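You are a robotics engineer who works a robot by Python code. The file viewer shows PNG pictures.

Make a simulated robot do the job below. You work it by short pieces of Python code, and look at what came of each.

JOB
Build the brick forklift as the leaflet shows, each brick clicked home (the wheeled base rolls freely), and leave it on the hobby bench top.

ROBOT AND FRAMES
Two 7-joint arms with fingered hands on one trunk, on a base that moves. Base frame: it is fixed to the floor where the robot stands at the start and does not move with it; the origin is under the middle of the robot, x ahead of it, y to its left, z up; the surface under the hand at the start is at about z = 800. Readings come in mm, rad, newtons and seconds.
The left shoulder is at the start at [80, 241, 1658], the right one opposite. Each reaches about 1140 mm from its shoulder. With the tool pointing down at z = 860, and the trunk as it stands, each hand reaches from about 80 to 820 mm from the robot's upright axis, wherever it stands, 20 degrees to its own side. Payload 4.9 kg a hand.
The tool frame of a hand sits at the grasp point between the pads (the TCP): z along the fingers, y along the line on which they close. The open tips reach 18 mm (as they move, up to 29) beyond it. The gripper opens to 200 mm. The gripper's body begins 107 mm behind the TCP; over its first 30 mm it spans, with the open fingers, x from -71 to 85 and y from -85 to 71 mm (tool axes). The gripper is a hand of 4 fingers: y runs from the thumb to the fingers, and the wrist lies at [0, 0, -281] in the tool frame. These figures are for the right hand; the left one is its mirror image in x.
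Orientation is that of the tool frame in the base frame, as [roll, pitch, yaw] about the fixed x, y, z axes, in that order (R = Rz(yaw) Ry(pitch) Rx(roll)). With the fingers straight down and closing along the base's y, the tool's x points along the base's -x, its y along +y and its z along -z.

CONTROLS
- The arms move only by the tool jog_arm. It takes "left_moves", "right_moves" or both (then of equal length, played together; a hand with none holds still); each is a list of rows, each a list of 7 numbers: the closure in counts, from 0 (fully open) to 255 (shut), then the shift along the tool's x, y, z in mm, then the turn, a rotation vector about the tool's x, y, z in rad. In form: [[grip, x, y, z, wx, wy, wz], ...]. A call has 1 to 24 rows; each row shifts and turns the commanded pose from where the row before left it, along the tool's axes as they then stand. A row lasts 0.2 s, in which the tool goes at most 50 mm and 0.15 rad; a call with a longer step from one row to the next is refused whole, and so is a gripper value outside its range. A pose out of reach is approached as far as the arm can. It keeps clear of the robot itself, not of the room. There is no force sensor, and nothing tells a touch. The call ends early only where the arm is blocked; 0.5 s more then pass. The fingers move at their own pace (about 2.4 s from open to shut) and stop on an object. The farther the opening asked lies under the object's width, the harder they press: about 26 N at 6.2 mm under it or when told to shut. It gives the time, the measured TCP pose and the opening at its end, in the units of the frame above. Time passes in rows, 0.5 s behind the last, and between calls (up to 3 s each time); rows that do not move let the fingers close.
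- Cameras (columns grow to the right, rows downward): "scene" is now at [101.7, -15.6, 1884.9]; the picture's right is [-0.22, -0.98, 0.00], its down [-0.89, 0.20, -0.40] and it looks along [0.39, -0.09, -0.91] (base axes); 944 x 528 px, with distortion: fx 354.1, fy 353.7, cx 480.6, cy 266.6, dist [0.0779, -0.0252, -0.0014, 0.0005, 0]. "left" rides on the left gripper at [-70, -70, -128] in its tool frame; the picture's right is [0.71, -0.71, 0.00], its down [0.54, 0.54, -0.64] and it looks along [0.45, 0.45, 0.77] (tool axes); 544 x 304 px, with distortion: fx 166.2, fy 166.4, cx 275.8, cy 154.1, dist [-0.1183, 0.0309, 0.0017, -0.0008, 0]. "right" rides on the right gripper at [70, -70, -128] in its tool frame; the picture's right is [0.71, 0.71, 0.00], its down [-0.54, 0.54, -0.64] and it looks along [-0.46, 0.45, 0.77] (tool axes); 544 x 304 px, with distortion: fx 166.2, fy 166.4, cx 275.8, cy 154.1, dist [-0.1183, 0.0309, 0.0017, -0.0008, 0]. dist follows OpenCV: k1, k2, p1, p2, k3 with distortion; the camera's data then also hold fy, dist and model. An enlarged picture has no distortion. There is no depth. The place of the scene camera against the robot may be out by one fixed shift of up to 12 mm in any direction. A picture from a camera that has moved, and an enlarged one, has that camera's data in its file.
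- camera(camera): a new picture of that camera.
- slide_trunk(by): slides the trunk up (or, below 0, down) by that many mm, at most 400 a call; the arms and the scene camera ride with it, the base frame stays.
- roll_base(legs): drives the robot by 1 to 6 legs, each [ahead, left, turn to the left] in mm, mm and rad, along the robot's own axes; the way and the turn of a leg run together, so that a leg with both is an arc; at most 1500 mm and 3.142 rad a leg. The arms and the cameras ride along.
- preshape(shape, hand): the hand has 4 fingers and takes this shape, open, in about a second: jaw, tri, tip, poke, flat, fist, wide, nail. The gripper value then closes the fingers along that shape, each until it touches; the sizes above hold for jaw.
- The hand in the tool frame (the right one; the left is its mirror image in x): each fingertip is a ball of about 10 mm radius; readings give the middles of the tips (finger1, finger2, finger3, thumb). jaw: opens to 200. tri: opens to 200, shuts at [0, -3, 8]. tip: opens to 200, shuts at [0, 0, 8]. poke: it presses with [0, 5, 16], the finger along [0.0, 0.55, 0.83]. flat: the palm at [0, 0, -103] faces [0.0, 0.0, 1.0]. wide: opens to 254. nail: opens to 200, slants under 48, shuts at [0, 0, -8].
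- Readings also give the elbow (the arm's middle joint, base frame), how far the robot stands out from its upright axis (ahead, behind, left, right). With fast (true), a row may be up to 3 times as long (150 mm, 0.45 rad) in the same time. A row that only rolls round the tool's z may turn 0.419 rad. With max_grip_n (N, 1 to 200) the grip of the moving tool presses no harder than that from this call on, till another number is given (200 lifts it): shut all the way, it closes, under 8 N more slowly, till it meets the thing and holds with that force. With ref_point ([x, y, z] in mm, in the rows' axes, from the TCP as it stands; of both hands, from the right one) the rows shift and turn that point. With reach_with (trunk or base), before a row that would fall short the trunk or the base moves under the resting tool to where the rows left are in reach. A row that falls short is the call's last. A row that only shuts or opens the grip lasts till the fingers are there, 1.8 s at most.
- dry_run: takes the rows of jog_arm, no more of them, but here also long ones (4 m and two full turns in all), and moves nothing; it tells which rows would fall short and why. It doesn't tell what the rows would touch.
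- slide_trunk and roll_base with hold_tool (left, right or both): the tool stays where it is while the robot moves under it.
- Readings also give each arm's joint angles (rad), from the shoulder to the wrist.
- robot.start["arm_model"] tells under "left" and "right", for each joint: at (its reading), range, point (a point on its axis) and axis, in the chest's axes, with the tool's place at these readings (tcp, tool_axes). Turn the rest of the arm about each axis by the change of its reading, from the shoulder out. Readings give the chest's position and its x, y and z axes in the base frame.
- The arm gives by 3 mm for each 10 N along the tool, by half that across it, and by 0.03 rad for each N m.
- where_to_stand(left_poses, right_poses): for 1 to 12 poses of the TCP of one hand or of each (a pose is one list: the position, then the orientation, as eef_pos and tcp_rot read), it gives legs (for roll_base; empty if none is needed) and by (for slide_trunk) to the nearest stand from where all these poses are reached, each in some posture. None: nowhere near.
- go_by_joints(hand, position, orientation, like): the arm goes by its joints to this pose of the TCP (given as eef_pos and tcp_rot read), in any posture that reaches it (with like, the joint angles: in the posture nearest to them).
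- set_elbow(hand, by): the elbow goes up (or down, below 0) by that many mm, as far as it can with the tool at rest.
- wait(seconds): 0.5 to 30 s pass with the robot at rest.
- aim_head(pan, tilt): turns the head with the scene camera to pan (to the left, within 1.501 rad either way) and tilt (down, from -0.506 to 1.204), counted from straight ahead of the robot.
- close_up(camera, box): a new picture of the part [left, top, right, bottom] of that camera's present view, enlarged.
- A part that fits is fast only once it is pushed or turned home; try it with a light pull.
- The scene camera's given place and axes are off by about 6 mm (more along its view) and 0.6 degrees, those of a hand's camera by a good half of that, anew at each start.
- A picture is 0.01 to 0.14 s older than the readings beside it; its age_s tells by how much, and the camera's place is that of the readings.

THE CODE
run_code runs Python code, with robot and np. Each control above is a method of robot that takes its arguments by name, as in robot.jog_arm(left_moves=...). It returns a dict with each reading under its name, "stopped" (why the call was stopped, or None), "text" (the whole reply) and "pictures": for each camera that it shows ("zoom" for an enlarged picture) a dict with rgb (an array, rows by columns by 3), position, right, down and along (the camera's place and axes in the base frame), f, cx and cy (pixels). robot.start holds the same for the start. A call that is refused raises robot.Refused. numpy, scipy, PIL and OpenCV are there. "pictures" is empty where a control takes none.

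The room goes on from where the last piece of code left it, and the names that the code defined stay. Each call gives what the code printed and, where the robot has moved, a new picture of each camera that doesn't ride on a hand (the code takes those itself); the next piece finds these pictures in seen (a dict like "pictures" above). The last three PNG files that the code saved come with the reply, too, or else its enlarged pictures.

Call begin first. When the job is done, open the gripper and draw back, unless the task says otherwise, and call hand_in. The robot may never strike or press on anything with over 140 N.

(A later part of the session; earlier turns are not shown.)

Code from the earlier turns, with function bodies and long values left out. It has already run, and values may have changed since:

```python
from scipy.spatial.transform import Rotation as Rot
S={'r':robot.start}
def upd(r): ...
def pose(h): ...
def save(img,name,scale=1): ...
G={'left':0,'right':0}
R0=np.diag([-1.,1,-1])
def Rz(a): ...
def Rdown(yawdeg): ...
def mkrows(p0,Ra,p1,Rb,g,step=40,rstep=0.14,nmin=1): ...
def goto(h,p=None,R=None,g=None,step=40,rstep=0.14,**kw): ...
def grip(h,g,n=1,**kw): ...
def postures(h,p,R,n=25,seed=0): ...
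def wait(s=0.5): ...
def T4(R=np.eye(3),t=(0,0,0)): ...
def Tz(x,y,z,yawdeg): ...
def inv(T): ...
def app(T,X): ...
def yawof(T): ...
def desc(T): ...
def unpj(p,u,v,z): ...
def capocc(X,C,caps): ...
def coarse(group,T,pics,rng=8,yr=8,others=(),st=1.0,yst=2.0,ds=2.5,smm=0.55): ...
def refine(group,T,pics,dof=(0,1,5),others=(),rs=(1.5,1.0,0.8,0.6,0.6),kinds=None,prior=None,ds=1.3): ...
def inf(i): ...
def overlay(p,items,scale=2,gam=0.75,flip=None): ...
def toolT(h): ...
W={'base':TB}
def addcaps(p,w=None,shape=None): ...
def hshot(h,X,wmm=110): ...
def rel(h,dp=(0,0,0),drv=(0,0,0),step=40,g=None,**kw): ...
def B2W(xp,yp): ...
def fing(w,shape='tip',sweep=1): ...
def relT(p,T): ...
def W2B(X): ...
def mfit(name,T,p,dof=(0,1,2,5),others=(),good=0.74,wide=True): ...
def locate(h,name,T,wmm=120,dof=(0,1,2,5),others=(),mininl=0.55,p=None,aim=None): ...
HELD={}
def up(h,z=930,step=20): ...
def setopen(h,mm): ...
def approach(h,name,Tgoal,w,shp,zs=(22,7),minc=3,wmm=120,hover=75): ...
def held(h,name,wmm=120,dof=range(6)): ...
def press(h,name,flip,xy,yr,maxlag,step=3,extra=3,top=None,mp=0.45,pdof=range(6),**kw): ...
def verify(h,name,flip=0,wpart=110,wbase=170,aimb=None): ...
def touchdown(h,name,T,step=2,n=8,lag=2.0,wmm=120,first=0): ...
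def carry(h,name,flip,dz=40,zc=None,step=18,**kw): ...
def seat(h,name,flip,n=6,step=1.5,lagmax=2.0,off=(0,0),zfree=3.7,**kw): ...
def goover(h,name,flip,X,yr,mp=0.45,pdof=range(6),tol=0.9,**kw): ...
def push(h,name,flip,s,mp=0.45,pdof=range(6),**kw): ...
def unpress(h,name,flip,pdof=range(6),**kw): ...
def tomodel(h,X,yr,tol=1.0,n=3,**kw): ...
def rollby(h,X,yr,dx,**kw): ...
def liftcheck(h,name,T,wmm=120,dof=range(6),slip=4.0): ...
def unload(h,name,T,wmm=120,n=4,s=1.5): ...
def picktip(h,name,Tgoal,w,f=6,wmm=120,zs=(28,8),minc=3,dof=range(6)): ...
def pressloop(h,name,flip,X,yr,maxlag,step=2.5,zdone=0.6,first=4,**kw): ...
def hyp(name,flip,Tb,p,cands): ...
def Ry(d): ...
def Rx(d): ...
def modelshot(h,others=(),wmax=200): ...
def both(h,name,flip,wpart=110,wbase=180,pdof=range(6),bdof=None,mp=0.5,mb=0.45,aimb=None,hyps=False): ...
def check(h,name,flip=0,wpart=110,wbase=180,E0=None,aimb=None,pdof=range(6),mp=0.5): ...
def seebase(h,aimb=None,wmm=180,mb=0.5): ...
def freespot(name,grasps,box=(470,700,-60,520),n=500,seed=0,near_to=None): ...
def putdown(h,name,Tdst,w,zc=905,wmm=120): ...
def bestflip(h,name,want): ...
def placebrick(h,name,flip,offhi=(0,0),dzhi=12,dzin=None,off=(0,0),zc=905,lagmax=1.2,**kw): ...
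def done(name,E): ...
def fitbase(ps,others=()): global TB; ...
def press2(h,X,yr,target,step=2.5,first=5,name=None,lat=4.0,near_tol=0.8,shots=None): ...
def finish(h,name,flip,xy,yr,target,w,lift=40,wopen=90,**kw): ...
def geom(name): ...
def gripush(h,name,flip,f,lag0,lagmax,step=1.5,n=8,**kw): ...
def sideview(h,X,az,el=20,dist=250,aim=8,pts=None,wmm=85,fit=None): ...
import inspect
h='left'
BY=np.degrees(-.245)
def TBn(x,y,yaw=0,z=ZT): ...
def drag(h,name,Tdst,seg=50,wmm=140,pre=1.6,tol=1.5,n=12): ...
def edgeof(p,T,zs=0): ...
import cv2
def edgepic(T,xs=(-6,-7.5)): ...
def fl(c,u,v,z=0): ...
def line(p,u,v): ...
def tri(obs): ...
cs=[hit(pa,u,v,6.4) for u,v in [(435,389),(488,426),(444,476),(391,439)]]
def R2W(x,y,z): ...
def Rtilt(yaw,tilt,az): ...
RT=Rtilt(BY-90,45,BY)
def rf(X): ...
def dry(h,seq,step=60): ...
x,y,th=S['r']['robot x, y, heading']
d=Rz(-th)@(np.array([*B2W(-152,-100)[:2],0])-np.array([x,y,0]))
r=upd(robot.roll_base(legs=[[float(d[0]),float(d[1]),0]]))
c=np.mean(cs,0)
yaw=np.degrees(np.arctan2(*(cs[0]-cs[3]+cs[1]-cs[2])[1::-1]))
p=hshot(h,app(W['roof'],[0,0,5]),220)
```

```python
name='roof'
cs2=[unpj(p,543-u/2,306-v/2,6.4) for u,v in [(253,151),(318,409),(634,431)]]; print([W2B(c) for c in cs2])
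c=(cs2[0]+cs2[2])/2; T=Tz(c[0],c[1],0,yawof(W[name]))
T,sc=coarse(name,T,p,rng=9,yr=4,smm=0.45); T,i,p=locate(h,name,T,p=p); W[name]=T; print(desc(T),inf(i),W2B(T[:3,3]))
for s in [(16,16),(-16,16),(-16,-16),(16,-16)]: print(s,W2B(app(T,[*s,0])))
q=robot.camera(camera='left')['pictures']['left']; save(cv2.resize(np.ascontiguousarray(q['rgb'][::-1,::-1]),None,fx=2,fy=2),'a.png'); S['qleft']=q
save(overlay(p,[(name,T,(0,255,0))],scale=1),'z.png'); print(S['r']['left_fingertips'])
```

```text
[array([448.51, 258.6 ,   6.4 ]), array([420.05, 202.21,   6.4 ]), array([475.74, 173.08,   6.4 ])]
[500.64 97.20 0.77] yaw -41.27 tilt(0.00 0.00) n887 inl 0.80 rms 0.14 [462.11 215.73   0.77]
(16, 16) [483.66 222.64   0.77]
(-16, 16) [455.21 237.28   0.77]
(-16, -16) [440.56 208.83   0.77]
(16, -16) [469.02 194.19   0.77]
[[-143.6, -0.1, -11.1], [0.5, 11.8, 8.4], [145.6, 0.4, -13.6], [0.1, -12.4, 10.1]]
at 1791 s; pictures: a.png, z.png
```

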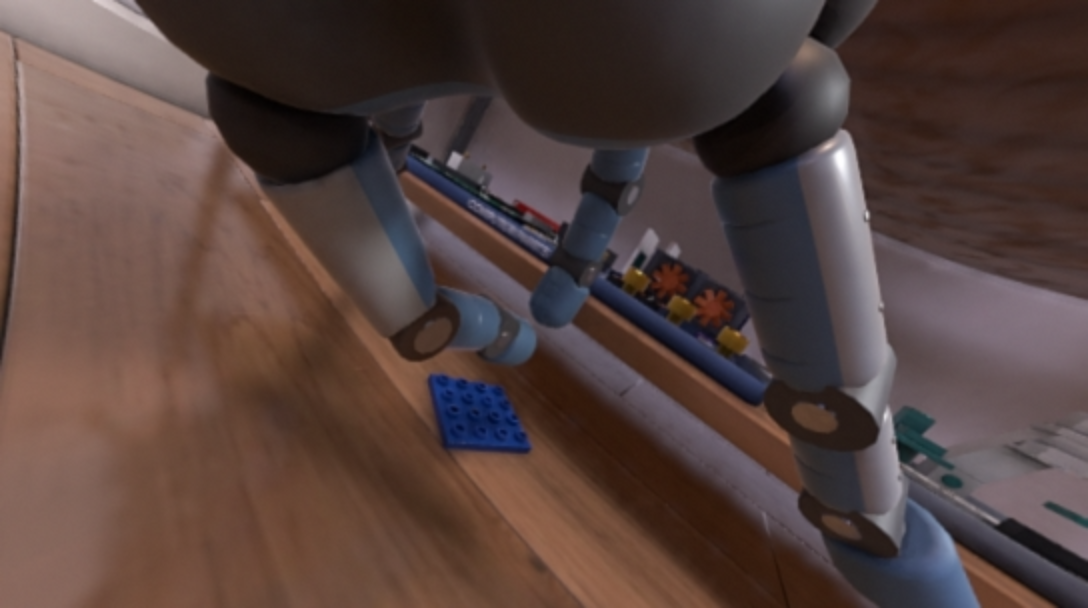

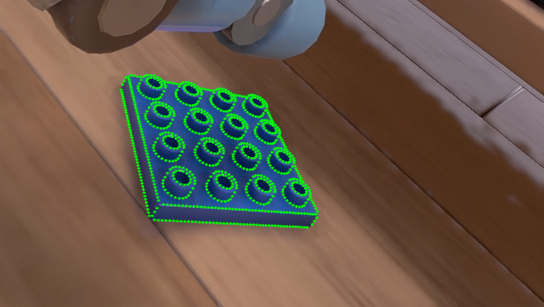

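```python
TIP=np.array([0,-12.4,9.0])
def tipin(p,T): return app(inv(T)@p['toolv'],TIP)
def tiptouch(h,name,T,X,zs=(30,6),lag=1.5,wmm=160):
    for za in zs:
        for k in range(3):
            wait(0.5); T,i,p=locate(h,name,T,wmm); d=T[:3,:3]@(np.array(X)+[0,0,za]-tipin(p,T))
            if np.abs(d).max()<1.2: break
            rel(h,d,step=10 if za>10 else 5)
    wait(0.5); T,i,p=locate(h,name,T,wmm); z0=tipin(p,T)[2]; cum=0; print('  over',tipin(p,T),inf(i))
    for k in range(8):
        s=4 if k==0 else 1.5; cum+=s; rel(h,[0,0,-s],step=2); wait(0.5); T,i,p=locate(h,name,T,wmm); t=tipin(p,T); print('  ',t,'lag %.1f'%(t[2]-z0+cum),S['r'][h+'_fingertips'][3])
        if t[2]-z0+cum>lag: break
    return T,p
Tt=T4(RT,[0,0,0]); Tt[:3,3]=app(T,[-16,-16,17.3])-RT@TIP
Xs=app(Tt,[c for c,r in fing(5)]); rs=np.array([r for c,r in fing(5)]); print(np.sort(Xs[:,2]-rs)[:8])
T,p=tiptouch(h,name,T,[-16,-16,17.3]); W[name]=T
q=robot.camera(camera='left')['pictures']['left']; save(cv2.resize(np.ascontiguousarray(q['rgb'][::-1,::-1]),None,fx=2,fy=2),'a.png')
```

```text
[ 5.7   5.7   6.    8.12 13.36 17.31 20.67 21.91]
  over [-16.54 -16.2   22.84] n370 inl 0.75 rms 0.13
   [-16.49 -15.83  18.47] lag -0.4 [0.0, -12.7, 7.7]
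   [-16.62 -15.82  17.44] lag 0.1 [0.1, -11.1, 7.3]
   [-16.99 -16.13  16.77] lag 0.9 [-0.1, -9.8, 6.6]
   [-16.97 -15.86  15.27] lag 0.9 [-0.2, -9.4, 6.6]
   [-17.17 -15.97  14.99] lag 2.1 [-0.1, -9.3, 7.1]
at 1803 s; pictures: scene, a.png
```

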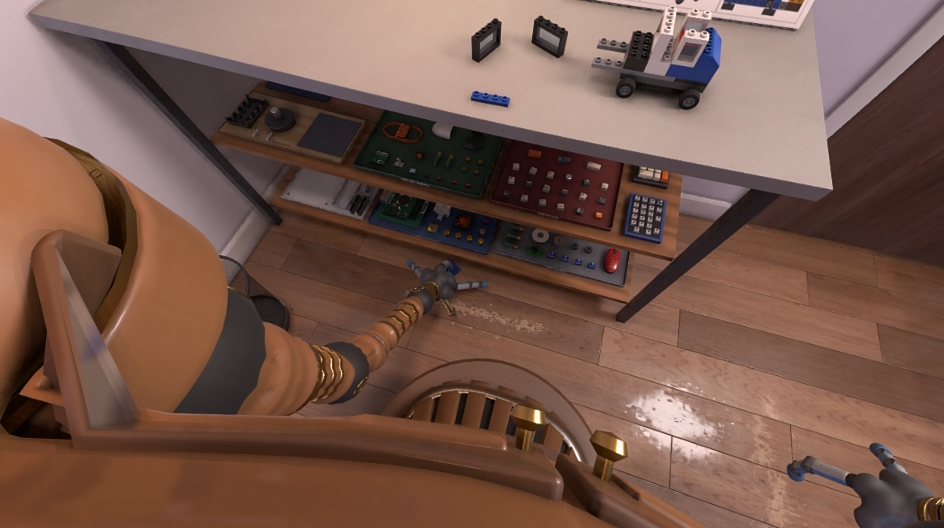

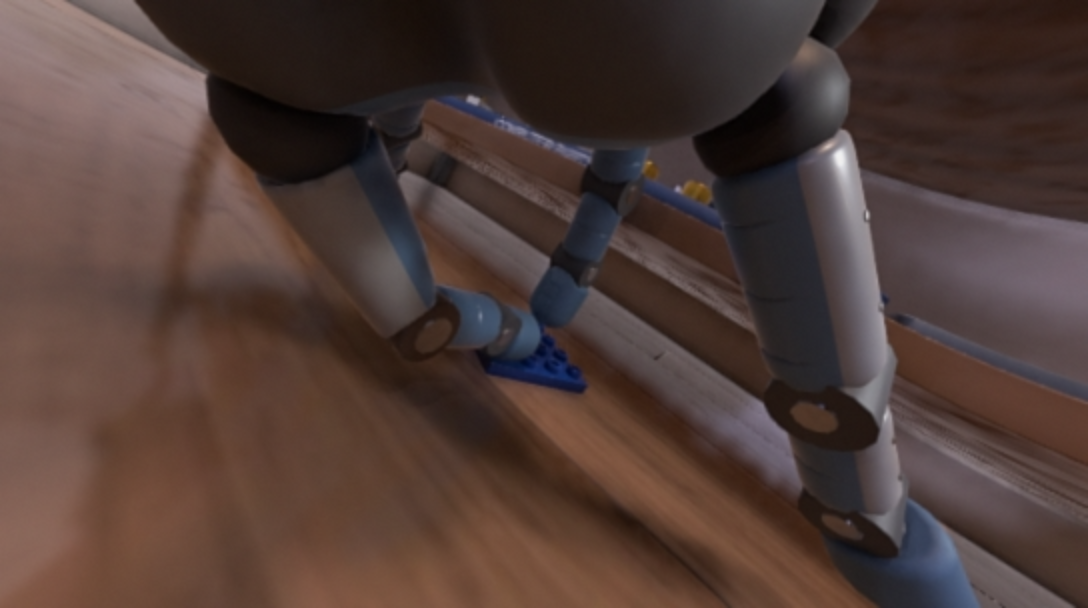

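```python
Rl=inv(p['toolv'])@T
for k in range(2):
    rel(h,Rz(-.245)@np.array([-27,0,0.]),step=6); wait(0.5); T,i,p=locate(h,name,toolT(h)@Rl,160,mininl=0.45); Rl=inv(p['toolv'])@T; print(W2B(T[:3,3]),yawof(T),tipin(p,T),inf(i),S['r'][h+'_fingertips'][3])
W[name]=T; save(overlay(p,[(name,T,(0,255,0))],scale=1),'z.png'); print(S['r']['left_joint angles'])
```

```text
[440.04 213.29  -0.15] -41.33840962675475 [-17.1  -16.16  17.19] n344 inl 0.72 rms 0.15 [0.0, -11.7, 8.3]
[412.45 213.31  -0.35] -41.16704731754809 [-17.14 -16.26  16.68] n341 inl 0.70 rms 0.15 [-0.1, -11.4, 7.3]
[1.847, 0.288, -2.248, 0.939, -1.274, -0.138, 1.735]
at 1807 s; pictures: scene, z.png
```

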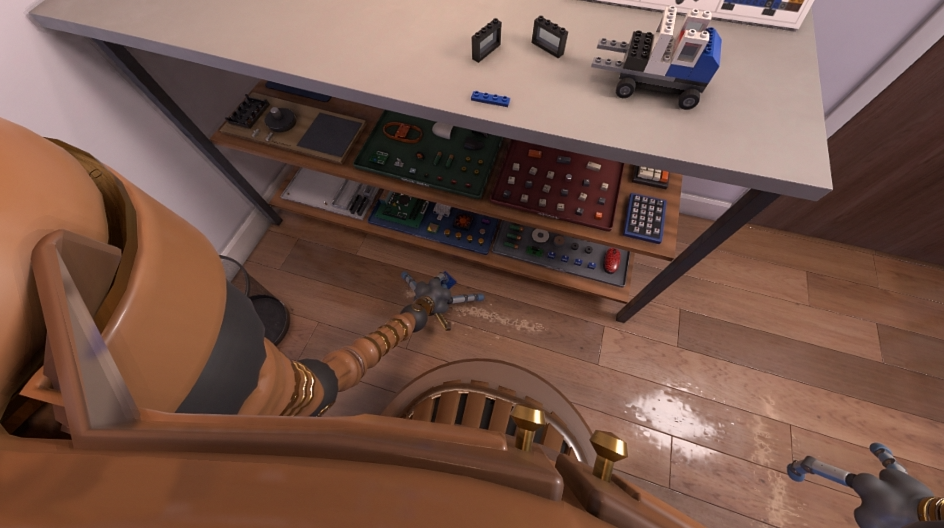

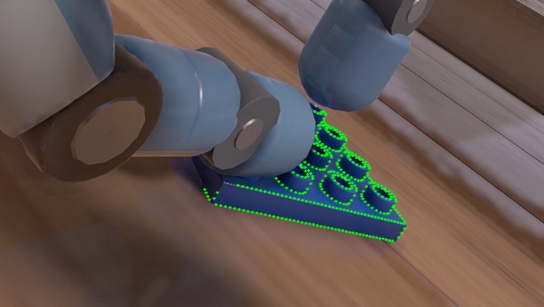

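```python
for k in range(2):
    r=upd(robot.roll_base(legs=[[-70,0,0]])); wait(0.5); print(r['stopped'])
    T,i,p=locate(h,name,toolT(h)@Rl,160,mininl=0.45); Rl=inv(p['toolv'])@T; print(W2B(T[:3,3]),yawof(T),tipin(p,T),inf(i),S['r'][h+'_fingertips'][3])
W[name]=T
rel(h,[0,0,8],step=2); rel(h,Rz(-.245)@np.array([15,0,50.]),step=10); wait(0.5)
T,i,p=locate(h,name,T,160); W[name]=T; print(W2B(T[:3,3]),inf(i),rf(T[:3,3]),S['r']['robot x, y, heading']); save(overlay(p,[(name,T,(0,255,0))],scale=1),'z.png')
```

```text
None
[337.47 214.59   1.3 ] -40.98774532867304 [-16.37 -15.29  16.63] n345 inl 0.76 rms 0.14 [0.9, -10.8, 7.3]
None
[265.54 214.08   1.14] -41.35011042127803 [-15.58 -14.7   18.16] n353 inl 0.75 rms 0.15 [0.1, -13.1, 8.2]
[264.85 212.15   1.28] n895 inl 0.85 rms 0.13 [556. 316.   1.] [-307.9, -27.9, -0.249]
at 1814 s; pictures: scene, z.png
```

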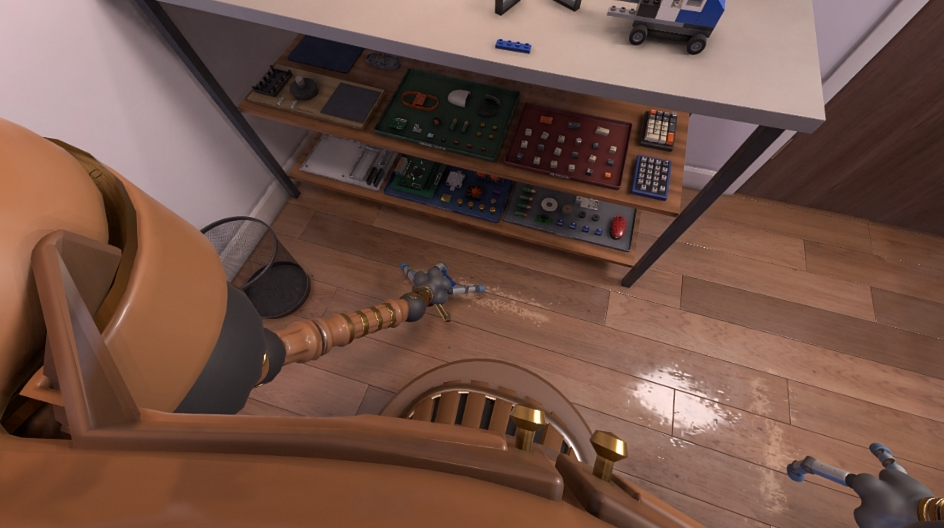

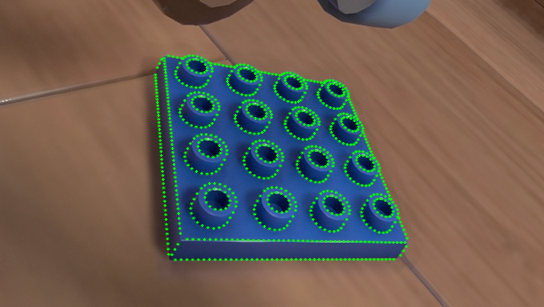

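```python
TROOF=T.copy(); W[name]=T
goto(h,R2W(560,320,200),Rtilt(BY-90,20,BY),step=20); goto(h,R2W(430,380,400),Rdown(BY-90),step=30); print(rf(pose(h)[0]),S['r']['stands out'],S['r']['left_joint angles'])
r=upd(robot.slide_trunk(by=400)); print(r['stopped'],r['chest position'])
goto(h,R2W(430,380,1000),Rdown(BY-90),step=30)
def rollto(xb,yb):
    x,y,th=S['r']['robot x, y, heading']; d=Rz(-th)@(np.array([*B2W(xb,yb)[:2],0])-np.array([x,y,0]))
    r=upd(robot.roll_base(legs=[[float(d[0]),float(d[1]),0]])); print(r['stopped'],W2B(np.array([*r['robot x, y, heading'][:2],0])),r['robot x, y, heading'][2])
rollto(-90,-20); upd(robot.aim_head(pan=0.1,tilt=1.1))
print(S['r']['left_joint angles'],S['r']['left_elbow'],W2B(pose('right')[0]))
pp=hshot(h,pose(h)[0],200); print({k:(type(v).__name__,getattr(v,'shape',None)) for k,v in pp.items()}); print(pp.get('caps')[:3] if 'caps' in pp else None)
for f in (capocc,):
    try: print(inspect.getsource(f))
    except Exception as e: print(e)
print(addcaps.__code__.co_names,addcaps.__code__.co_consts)
```

```text
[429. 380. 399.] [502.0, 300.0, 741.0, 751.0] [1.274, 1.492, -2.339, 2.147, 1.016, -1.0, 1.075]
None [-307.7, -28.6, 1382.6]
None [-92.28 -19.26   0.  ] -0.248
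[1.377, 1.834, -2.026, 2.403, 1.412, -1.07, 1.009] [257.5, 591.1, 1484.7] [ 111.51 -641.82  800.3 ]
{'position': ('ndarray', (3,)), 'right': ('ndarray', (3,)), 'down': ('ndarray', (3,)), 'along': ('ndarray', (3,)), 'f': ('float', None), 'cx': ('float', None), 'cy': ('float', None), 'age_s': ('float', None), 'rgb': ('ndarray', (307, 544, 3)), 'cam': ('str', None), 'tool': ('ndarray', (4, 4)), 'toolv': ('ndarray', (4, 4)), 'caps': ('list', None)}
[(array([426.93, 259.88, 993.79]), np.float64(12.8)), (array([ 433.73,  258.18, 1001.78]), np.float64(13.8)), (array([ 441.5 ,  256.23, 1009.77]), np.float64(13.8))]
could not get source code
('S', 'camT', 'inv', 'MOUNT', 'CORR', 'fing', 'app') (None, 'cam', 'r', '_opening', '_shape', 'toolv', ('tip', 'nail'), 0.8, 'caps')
at 1829 s; pictures: scene, 3305_zoom.png
```

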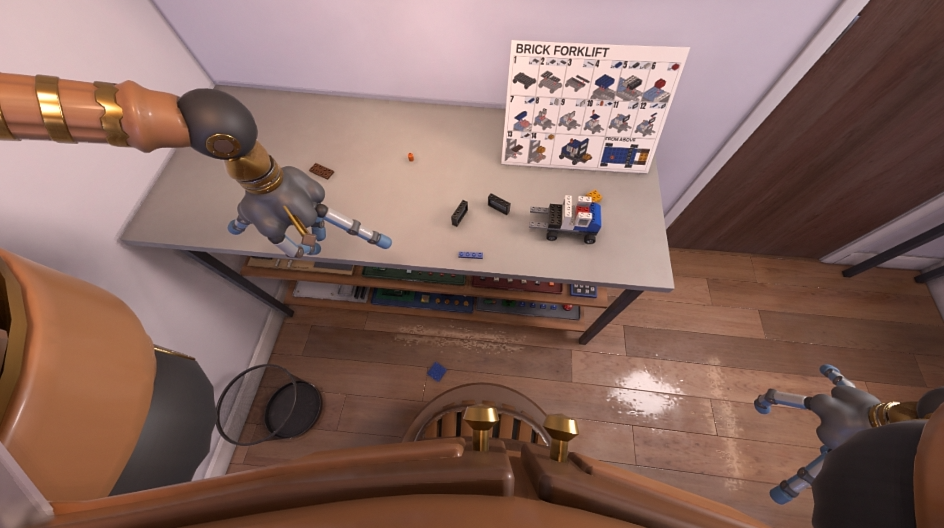

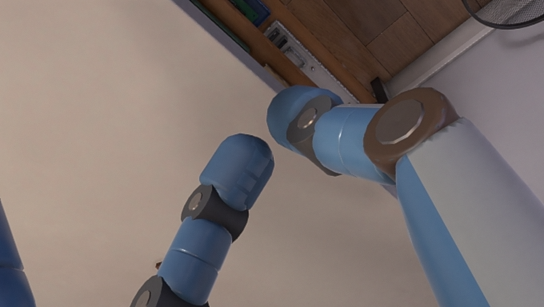

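```python
_fing_tip=fing; _addcaps0=addcaps
def fing(w,shape='tip',sweep=1):
    if shape!='jaw': return _fing_tip(w,shape,sweep)
    c0=[(11,8,12),(18,0,13),(26,-8,13),(31,-15,12),(38,-28,11),(45,-42,12),(52,-58,15)]
    ch=[(w/2+y,z,r) for y,z,r in c0]+[(min(w/2+52,80),-86,15),(55,-115,18)]
    return [(np.array([a*y,b*y,z],float),r) for a,b in[(1,0),(-1,0),(0,1),(0,-1)] for y,z,r in ch]
def addcaps(p,w=None,shape=None):
    o=_addcaps0(p,w,shape); c=p['cam']
    if c!='scene' and (shape or S['r'][c+'_shape'])=='jaw':
        p['caps']=[(app(p['toolv'],x),r+0.8) for x,r in fing(S['r'][c+'_opening'] if w is None else w,'jaw')]
    return o
name='orange'; print(desc(W[name]))
Tg=T4(Rdown(-131.3),[0,0,24])
T,p,dp=approach(h,name,Tg,28,'jaw',zs=(28,8),wmm=100)
print(S['r']['left_fingertips']); save(overlay(p,[(name,T,(0,255,0))],scale=2),'z.png')
```

```text
[788.40 86.13 799.70] yaw 0.00 tilt(0.00 0.00)
clear [(164.5, 'bwin1'), (184.0, 'brown'), (200.7, 'leaflet')]
q [0.583, 1.522, -1.939, 1.1, 1.698, -1.218, 0.031]
seen [788.23 87.20 799.70] yaw 0.00 tilt(0.00 0.00) n122 inl 0.92 rms 0.09
 servo [788.39 86.45 797.75] yaw 0.00 tilt(0.00 0.00) n80 inl 0.82 rms 0.12 err [ 1.27  0.47 -2.21] [-0.   -0.04 -0.08]
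 servo [787.85 87.32 798.04] yaw 0.00 tilt(0.00 0.00) n79 inl 0.75 rms 0.14 err [0.38 0.43 0.46] [-0.06  0.02 -0.01]
 servo [786.89 87.53 799.14] yaw 0.00 tilt(0.00 0.00) n97 inl 0.92 rms 0.12 err [-0.89  0.27  1.86] [-0.03  0.03 -0.09]
 servo [787.56 87.51 800.16] yaw 0.00 tilt(0.00 0.00) n97 inl 0.92 rms 0.12 err [ 0.28  0.19 -0.78] [-0.08 -0.06 -0.06]
[[-22.6, -0.1, 8.5], [0.2, 24.0, 8.2], [23.2, 0.7, 8.0], [-0.5, -23.7, 8.3]]
at 1841 s; pictures: scene, z.png
```

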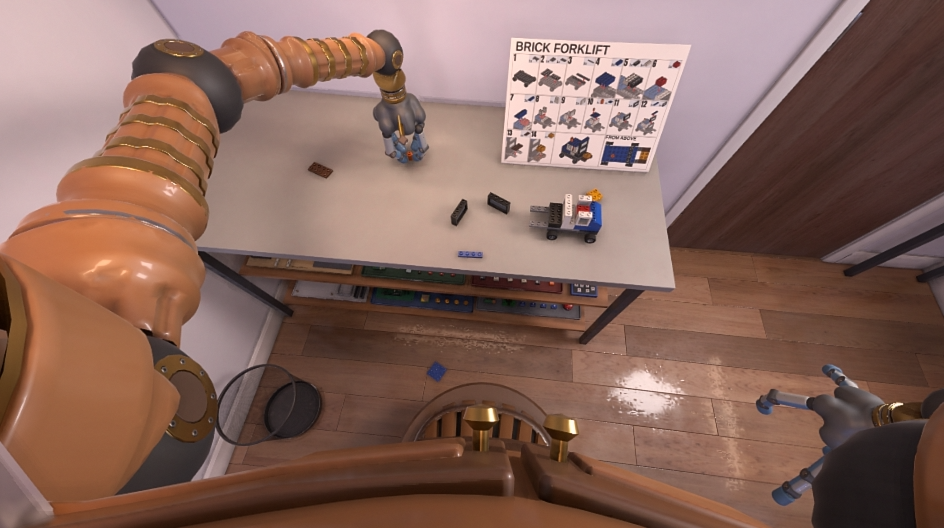

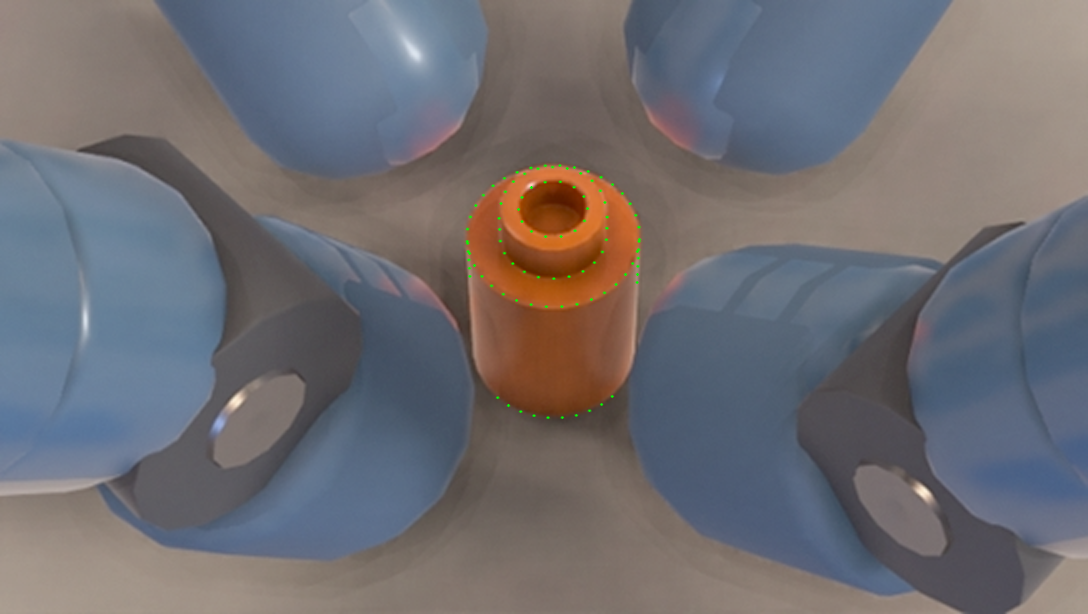

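```python
rel(h,[dp[0],dp[1],dp[2]-8],step=3); wait(0.5)
T,i,p=locate(h,name,T,100,dof=(0,1,2)); print('down',desc(relT(p,T)),inf(i),S['r'][h+'_eef_pos']); Tdown=relT(p,T)
grip(h,255,3,max_grip_n=6); wait(1.5); wait(1)
T1,i,p=locate(h,name,T,100,dof=(0,1),mininl=0.5); print('shut',desc(relT(p,T1)),inf(i),S['r'][h+'_opening'],S['r'][h+'_fingertips'],S['r'][h+'_eef_pos'])
T,i,p=locate(h,name,T1,100,dof=(0,1,2),mininl=0.5,p=p); print('shut',desc(relT(p,T)),inf(i)); HELD[h]=inv(p['toolv'])@T
rel(h,[0,0,10],step=3); wait(1); a=held(h,name,100,(0,1,2)); p,nm,T=S['last']; print(S['r'][h+'_fingertips'])
save(overlay(p,[(name,T,(0,255,0))],scale=2),'z.png')
```

```text
down [0.70 -0.17 -22.51] yaw 131.26 tilt(0.07 -0.04) n109 inl 0.89 rms 0.12 [786.2, 86.8, 823.9]
shut [0.74 0.66 -22.50] yaw 131.27 tilt(0.07 -0.04) n56 inl 0.75 rms 0.13 9.5 [[-16.1, 0.0, 8.6], [-0.3, 17.2, 8.4], [15.1, 0.7, 8.7], [0.1, -14.5, 8.2]] [786.2, 86.8, 823.9]
shut [-0.92 2.31 -25.40] yaw 131.27 tilt(0.07 -0.04) n51 inl 0.75 rms 0.12
held [-1.44 3.04 -26.62] yaw 131.38 tilt(0.23 -0.05) n50 inl 0.70 rms 0.11 z 807.1 9.4
[[-16.1, 0.0, 8.6], [-1.2, 15.7, 8.2], [15.1, 0.7, 8.7], [0.1, -14.5, 8.2]]
at 1849 s; pictures: scene, z.png
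```

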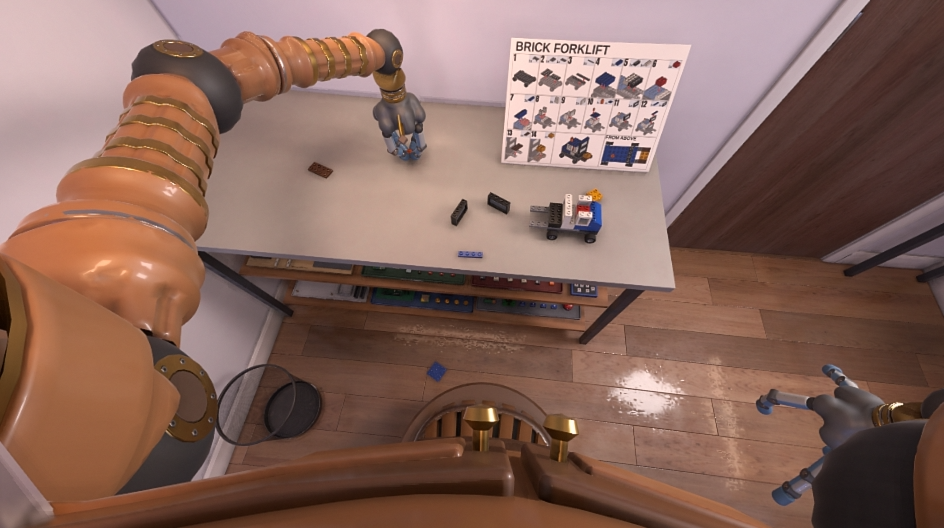

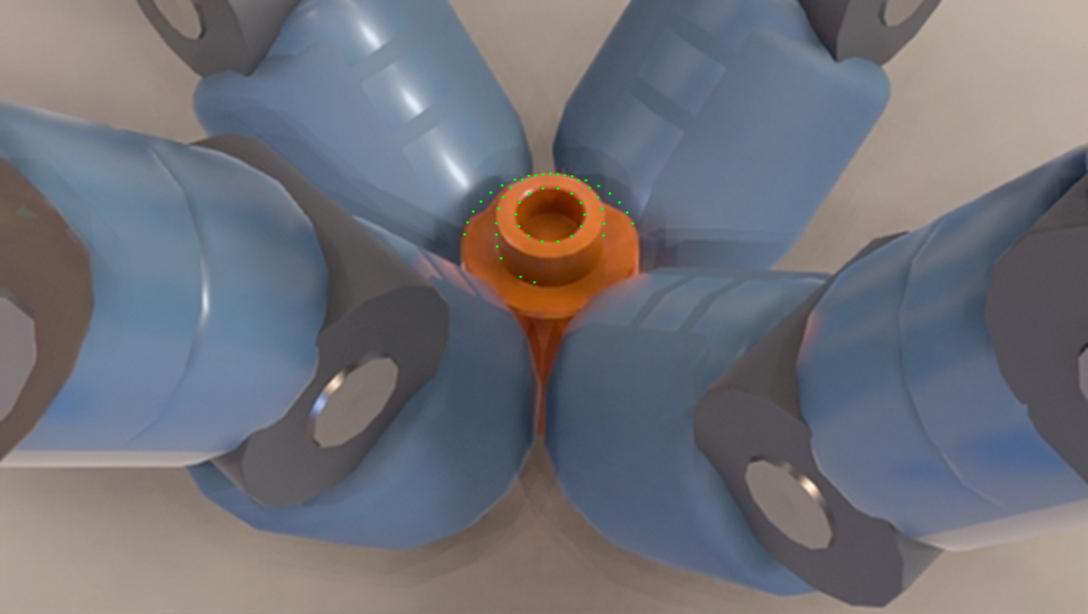

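```python
def orange_in_hand(z=-23.0,wmm=100):
    Tv=toolT(h); T=Tv@T4(R0)@T4(t=[0.5,1.0,z]); p=hshot(h,app(T,[0,0,19]),wmm); T=p['toolv']@T4(R0)@T4(t=[0.5,1.0,z])
    T,i=refine('orange',T,p,dof=(0,1),rs=(1.5,1,.8,.6,.5)); HELD[h]=inv(p['toolv'])@T; print('orange',relT(p,T)[:3,3],inf(i),S['r'][h+'_opening']); return T,p
orange_in_hand()
up(h,960,step=15); goto(h,R2W(430,380,1000),Rdown(-131.3),step=25)
rollto(-290,-100)
goto(h,R2W(430,380,800),Rdown(-131.3),step=25); print(S['r']['stands out'])
r=upd(robot.slide_trunk(by=-395)); print(r['stopped'],r['chest position'],r['trunk travel left (down, up)'])
rollto(-200,-100); upd(robot.aim_head(pan=0.3,tilt=1.1))
# roof frame as it will stand on the model, so that the tool has yaw_rel 90
TR=Tz(*TROOF[:2,3],1.0,yawof(TROOF)+180); OR=np.array([-24,-8,6.4]); print(desc(TR),rf(app(TR,OR)))
X=app(TR,OR); goto(h,[X[0],X[1],110],Rdown(yawof(TR)+90),step=25); wait(0.5); print(S['r']['left_joint angles'],rf(np.array(S['r']['left_elbow'])))
p=hshot(h,app(TR,[0,0,6]),170); T,sc=coarse('roof',TR,p,rng=12,yr=3,smm=0.45); T,i,p=locate(h,'roof',T,p=p); TR=T; print(desc(TR),inf(i))
save(overlay(p,[('roof',TR,(0,255,0))],scale=2),'z.png'); orange_in_hand()
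```

```text
orange [  0.71   0.89 -23.  ] n54 inl 0.74 rms 0.13 9.4
None [-291.31 -104.27    0.  ] -0.248
[500.0, 300.0, 744.0, 750.0]
None [-304.9, -33.0, 985.1] [-2.0, 838.0]
None [-201.96  -98.01    0.  ] -0.248
[308.40 141.58 1.00] yaw 137.93 tilt(0.00 0.00) [491. 307.   7.]
[1.044, 0.887, -2.314, 1.346, 0.843, -0.864, 0.372] [271. 507. 682.]
[307.69 142.42 0.78] yaw 137.89 tilt(0.00 0.00) n910 inl 0.88 rms 0.11
orange [  0.52   1.63 -23.  ] n53 inl 0.81 rms 0.11 8.0
at 1873 s; pictures: scene, z.png
```

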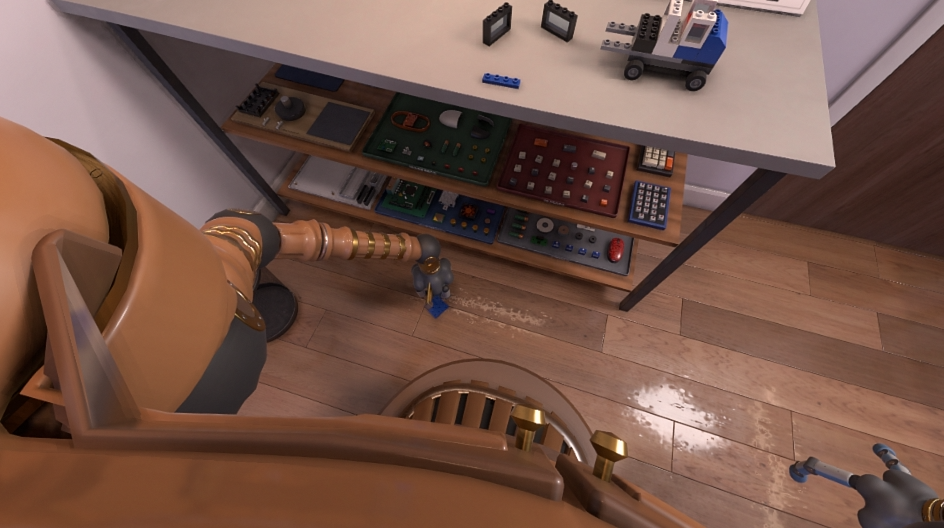

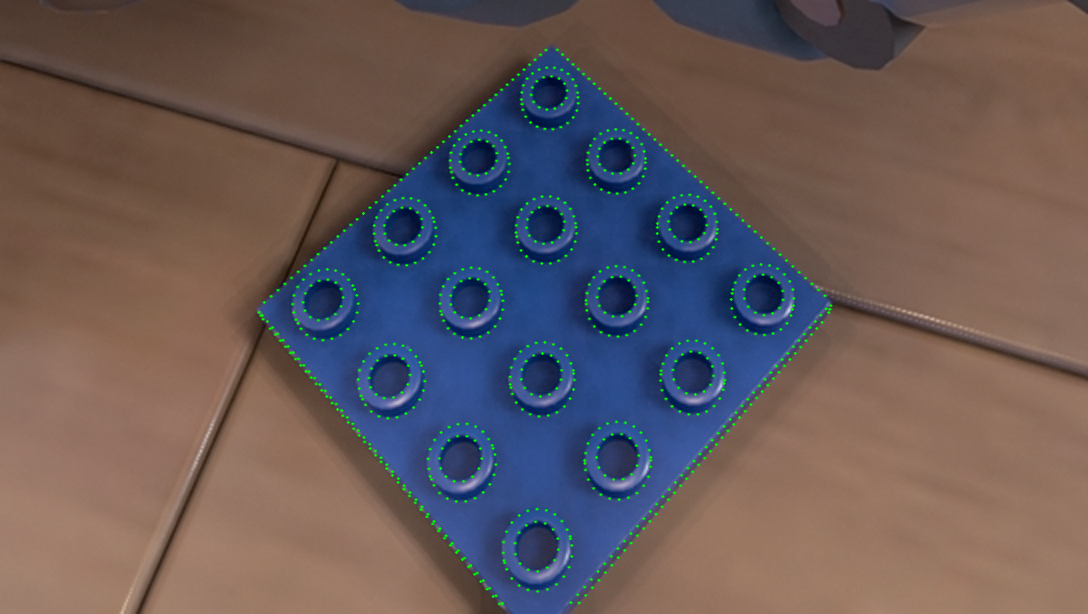

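```python
def ob():
    global TR
    wait(0.5); To,po=orange_in_hand_q(); p=hshot(h,app(TR,[4,4,6]),140); TR,i,p=locate(h,'roof',TR,p=p,others=[('orange',To)],mininl=0.5)
    E=app(inv(TR),(p['toolv']@HELD[h])[:3,3])-OR; print('  E',E,'roof',TR[:3,3],'%.1f'%yawof(TR),inf(i),'in hand',(inv(T4(R0))@HELD[h])[:3,3],S['r'][h+'_opening']); S['ob']=(po,To,p); return E,p
def orange_in_hand_q(z=-23.0,wmm=100):
    T=toolT(h)@HELD[h]; p=hshot(h,app(T,[0,0,19]),wmm); T=p['toolv']@HELD[h]
    T,i=refine('orange',T,p,dof=(0,1),rs=(1.2,1,.8,.6,.5)); HELD[h]=inv(p['toolv'])@T; return T,p
def showob():
    po,To,p=S['ob']; save(np.hstack([overlay(po,[('orange',To,(0,255,0))],scale=1),overlay(p,[('roof',TR,(255,255,0))],scale=1)]),'z.png')
for dz,st in ((30,12),(12,6),(7,3)):
    E,p=ob(); Tt=Rdown(yawof(TR)+90); drv=Rot.from_matrix(Tt@p['toolv'][:3,:3].T).as_rotvec()
    rel(h,TR[:3,:3]@(np.array([0,0,dz])-E),drv,step=st)
E,p=ob(); showob(); print(S['r'][h+'_fingertips'])
```

```text
E [-3.67 -0.77 78.87] roof [307.72 142.41   0.68] 137.9 n865 inl 0.91 rms 0.10 in hand [  0.51   1.59 -23.  ] 8.0
  E [-1.62  0.65 28.89] roof [306.09 142.42   0.13] 138.0 n761 inl 0.86 rms 0.11 in hand [  0.51   1.97 -23.  ] 9.1
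  E [-0.33 -0.37 12.55] roof [306.66 141.97   1.14] 138.0 n647 inl 0.83 rms 0.10 in hand [  0.42   1.85 -23.  ] 9.2
  E [ 0.27 -0.17  7.51] roof [305.93 141.86   0.67] 138.0 n587 inl 0.79 rms 0.11 in hand [  0.09   1.86 -23.  ] 10.1
[[-16.3, 1.5, 7.2], [0.1, 16.7, 8.4], [15.3, 0.1, 8.7], [-0.1, -13.0, 8.2]]
at 1879 s; pictures: scene, z.png
```

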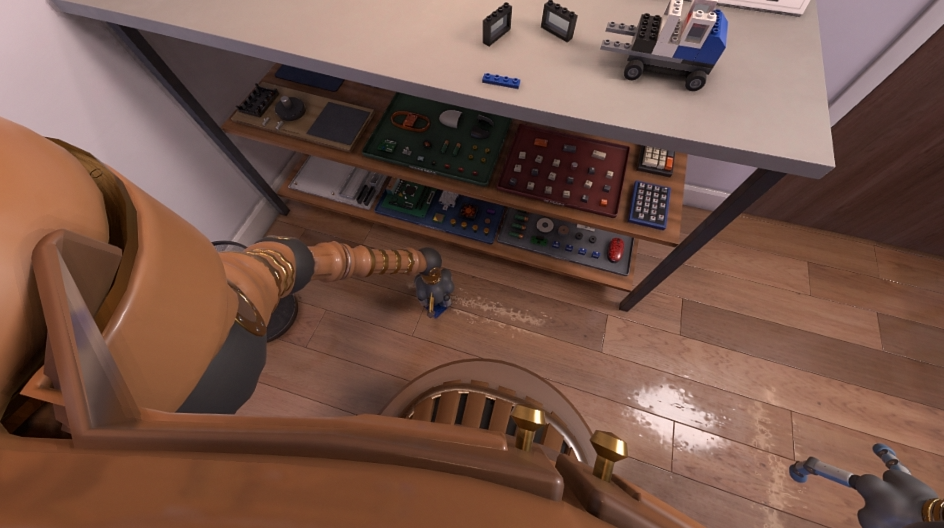

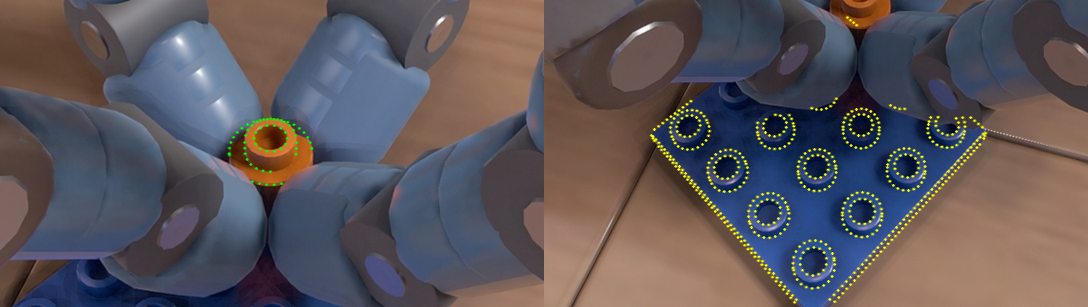

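```python
grip(h,255,2,max_grip_n=8); wait(0.5)
E,p=ob(); z0=E[2]; cum=0
for k in range(9):
    d=TR[:3,:3]@np.array([-E[0],-E[1],0])*(0.6 if E[2]>4.2 else 0); s=2.0 if k==0 else 1.2
    rel(h,[d[0],d[1],-s]); cum+=s; E,p=ob(); lag=E[2]-z0+cum; print('     lag %.1f'%lag)
    if lag>2.8 or E[2]<-1.5: break
showob(); print(S['r'][h+'_fingertips'])
```

```text
E [0.51 0.09 7.57] roof [305.87 141.95   0.62] 138.0 n596 inl 0.80 rms 0.11 in hand [  0.4    1.59 -23.  ] 9.0
  E [ 0.28 -0.19  5.75] roof [306.9  142.63   0.06] 138.0 n596 inl 0.81 rms 0.11 in hand [  0.41   1.6  -23.  ] 9.0
     lag 0.2
  E [ 0.11 -0.27  5.08] roof [306.2  140.9    1.12] 138.0 n587 inl 0.82 rms 0.11 in hand [  0.49   1.67 -23.  ] 8.8
     lag 0.7
  E [-0.66  0.37  3.65] roof [306.49 141.03   1.21] 138.0 n580 inl 0.82 rms 0.11 in hand [  0.5    1.66 -23.  ] 8.7
     lag 0.5
  E [-0.97  0.4   3.25] roof [306.47 141.07   1.22] 138.0 n575 inl 0.81 rms 0.11 in hand [  0.52   1.79 -23.  ] 8.7
     lag 1.3
  E [-1.26  0.54  3.03] roof [306.48 142.26   0.67] 138.0 n577 inl 0.82 rms 0.11 in hand [  0.58   1.89 -23.  ] 8.8
     lag 2.3
  E [-1.42  0.45  2.77] roof [306.53 142.22   0.65] 138.0 n576 inl 0.82 rms 0.11 in hand [  0.5    2.27 -23.  ] 8.8
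     lag 3.2
[[-16.4, 0.0, 8.3], [0.1, 16.7, 8.4], [13.9, 1.1, 8.1], [-0.6, -13.0, 7.8]]
at 1886 s; pictures: scene, z.png
```

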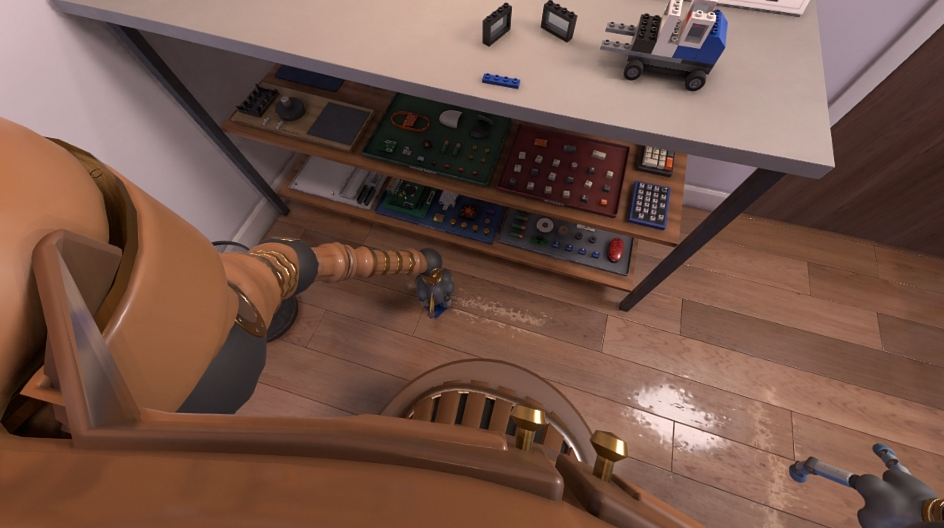

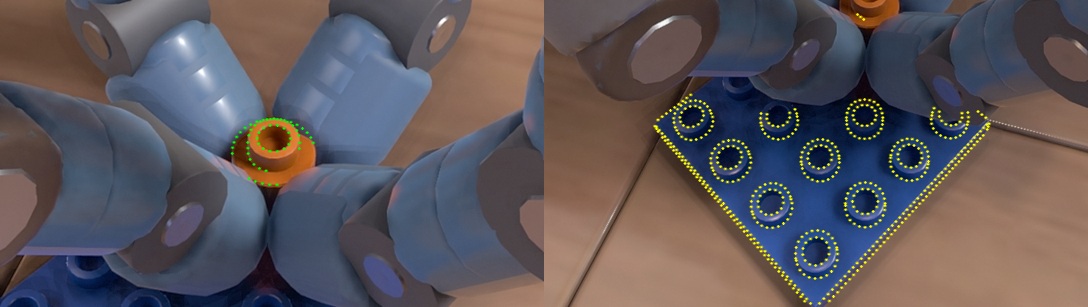

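```python
def otry(off=(0,0)):
    E,p=ob()
    for k in range(5):
        if np.hypot(E[0]-off[0],E[1]-off[1])<0.35 and 4.2<E[2]<5.6: break
        rel(h,TR[:3,:3]@((np.array([off[0],off[1],4.9])-E)*[0.8,0.8,1])); E,p=ob()
    z0=E[2]; cum=0
    for k in range(8):
        s=2.0 if k==0 else 1.2
        rel(h,[0,0,-s]); cum+=s; E,p=ob(); lag=E[2]-z0+cum; print('     lag %.1f'%lag)
        if lag>2.6 or E[2]<-1.5: break
    showob(); S['lag']=lag; return E
rel(h,[0,0,5.2],step=2); E=otry()
```

```text
E [-0.49 -0.6   3.97] roof [306.61 142.45   1.32] 137.9 n584 inl 0.80 rms 0.11 in hand [  0.5    2.05 -23.  ] 9.4
  E [0.2  0.2  5.67] roof [307.28 142.55   0.36] 137.9 n583 inl 0.81 rms 0.11 in hand [  0.54   1.96 -23.  ] 9.4
  E [ 0.19 -0.12  4.93] roof [306.9  141.87   0.56] 137.9 n579 inl 0.82 rms 0.11 in hand [  0.41   1.84 -23.  ] 9.4
  E [ 0.06 -0.16  3.19] roof [307.22 141.08   0.85] 138.0 n563 inl 0.83 rms 0.11 in hand [  0.42   2.02 -23.  ] 9.5
     lag 0.3
  E [-0.55  0.29  2.89] roof [306.61 141.09   0.49] 138.0 n566 inl 0.82 rms 0.11 in hand [  0.46   1.98 -23.  ] 8.9
     lag 1.2
  E [-0.68  0.64  2.62] roof [306.59 141.05   0.48] 138.0 n566 inl 0.81 rms 0.11 in hand [  0.53   2.25 -23.  ] 8.8
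     lag 2.1
  E [-1.36  0.72  2.24] roof [307.41 142.19   0.2 ] 138.0 n568 inl 0.82 rms 0.11 in hand [  0.61   2.49 -23.  ] 9.0
     lag 2.9
at 1894 s; pictures: scene, z.png
```

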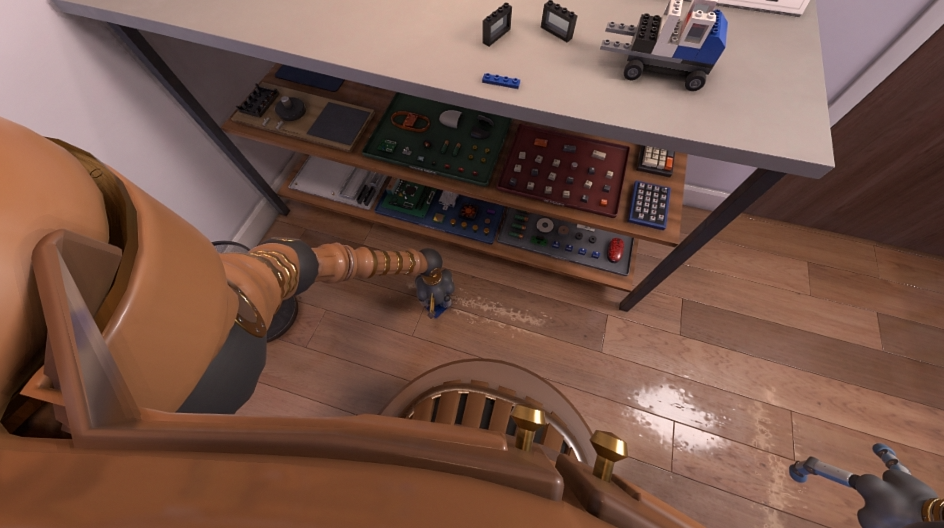

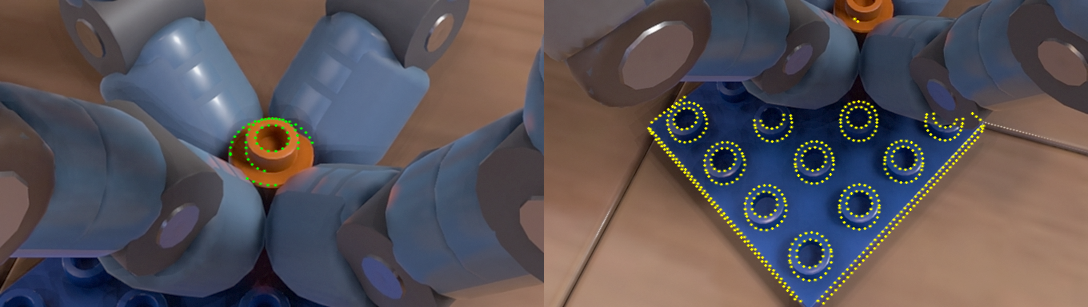

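```python
rel(h,[0,0,2.6]); E,p=ob()
setopen(h,26); wait(0.5)
def osee(z=3.2,wmm=100,dof=(0,1,2)):
    global TR
    p=hshot(h,app(TR,[4,4,6]),140); To=TR@T4(t=OR+[0,0,z]); TR,i,p=locate(h,'roof',TR,p=p,others=[('orange',To)],mininl=0.5)
    To=TR@T4(t=OR+[0,0,z]); po=hshot(h,app(To,[0,0,10]),wmm); To,io=mfit('orange',To,po,dof,wide=False)
    E=inv(TR@T4(t=OR))@To; print('orange',desc(E),inf(io),'roof',inf(i),'tool',app(inv(TR),po['toolv'][:3,3])-OR)
    save(overlay(po,[('orange',To,(0,255,0)),('roof',TR,(255,255,0))],scale=2),'z.png'); return E,To,po
E,To,po=osee(); E,To,po=osee(dof=(0,1,2,3,4))
```

```text
E [-0.86  0.3   2.94] roof [306.98 142.6    1.03] 137.9 n563 inl 0.82 rms 0.11 in hand [  0.35   2.15 -23.  ] 9.1
orange [2.36 3.15 6.91] yaw -0.00 tilt(0.00 0.00) n103 inl 0.74 rms 0.15 roof n495 inl 0.83 rms 0.11 tool [ 1.36 -0.27 24.92]
orange [0.29 -0.02 4.25] yaw -0.10 tilt(1.40 5.07) n106 inl 0.86 rms 0.12 roof n499 inl 0.81 rms 0.11 tool [ 1.38 -0.29 24.9 ]
at 1898 s; pictures: scene, z.png
```

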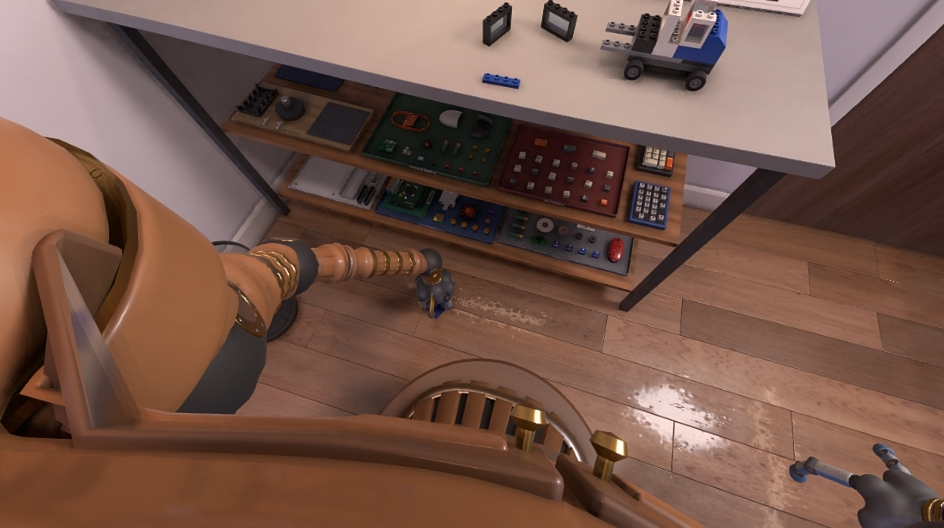

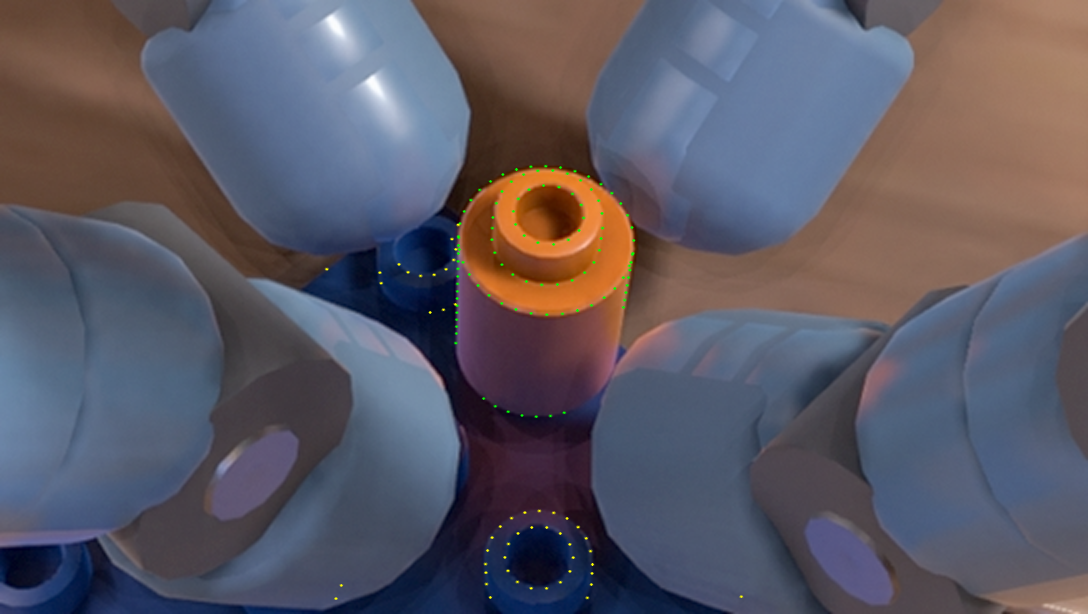

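```python
def oview(z=3.5):
    global TR
    wait(0.5); To=TR@T4(t=OR+[0,0,z]); p=hshot(h,app(TR,[-8,-2,8]),130); TR,i,p=locate(h,'roof',TR,p=p,others=[('orange',To)],mininl=0.5,dof=range(6))
    po=hshot(h,app(TR,OR+[0,0,13]),90); return po,TR.copy()
def ofit(views,E0=None):
    # put all the views in the roof frame of the first one
    ps=[]
    for po,Tr in views:
        M=views[0][1]@inv(Tr); q=dict(po); q['position']=app(M,po['position'])
        for k in('right','down','along'): q[k]=M[:3,:3]@po[k]
        q['toolv']=M@po['toolv']; q['tool']=M@po['tool']; q['caps']=[(app(M,c),r) for c,r in po['caps']]; ps.append(q)
    Tr=views[0][1]; To=Tr@T4(t=OR)@(T4(t=[0,0,3.5]) if E0 is None else E0)
    To,io=refine('orange',To,ps,dof=(0,1,2,3,4),rs=(2,1.5,1.2,1,.8,.6,.5,.5)); E=inv(Tr@T4(t=OR))@To; print('orange',desc(E),inf(io),'top',app(E,[0,0,23.2]))
    save(np.hstack([overlay(q,[('orange',To,(0,255,0)),('roof',Tr,(255,255,0))],scale=1) for q in ps]),'z.png'); return E
rel(h,[0,0,5],step=2); setopen(h,44)
v1=oview(); rel(h,[0,0,0],[0,0,np.radians(-90)]); v2=oview(); print(S['r']['left_joint angles'])
E=ofit([v1,v2])
```

```text
[0.948, 0.761, -2.278, 1.066, 0.894, -0.738, -1.316]
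orange [-0.02 -0.15 3.59] yaw -0.06 tilt(0.40 4.70) n242 inl 0.86 rms 0.12 top [ 0.14  1.75 26.71]
at 1904 s; pictures: scene, z.png
```

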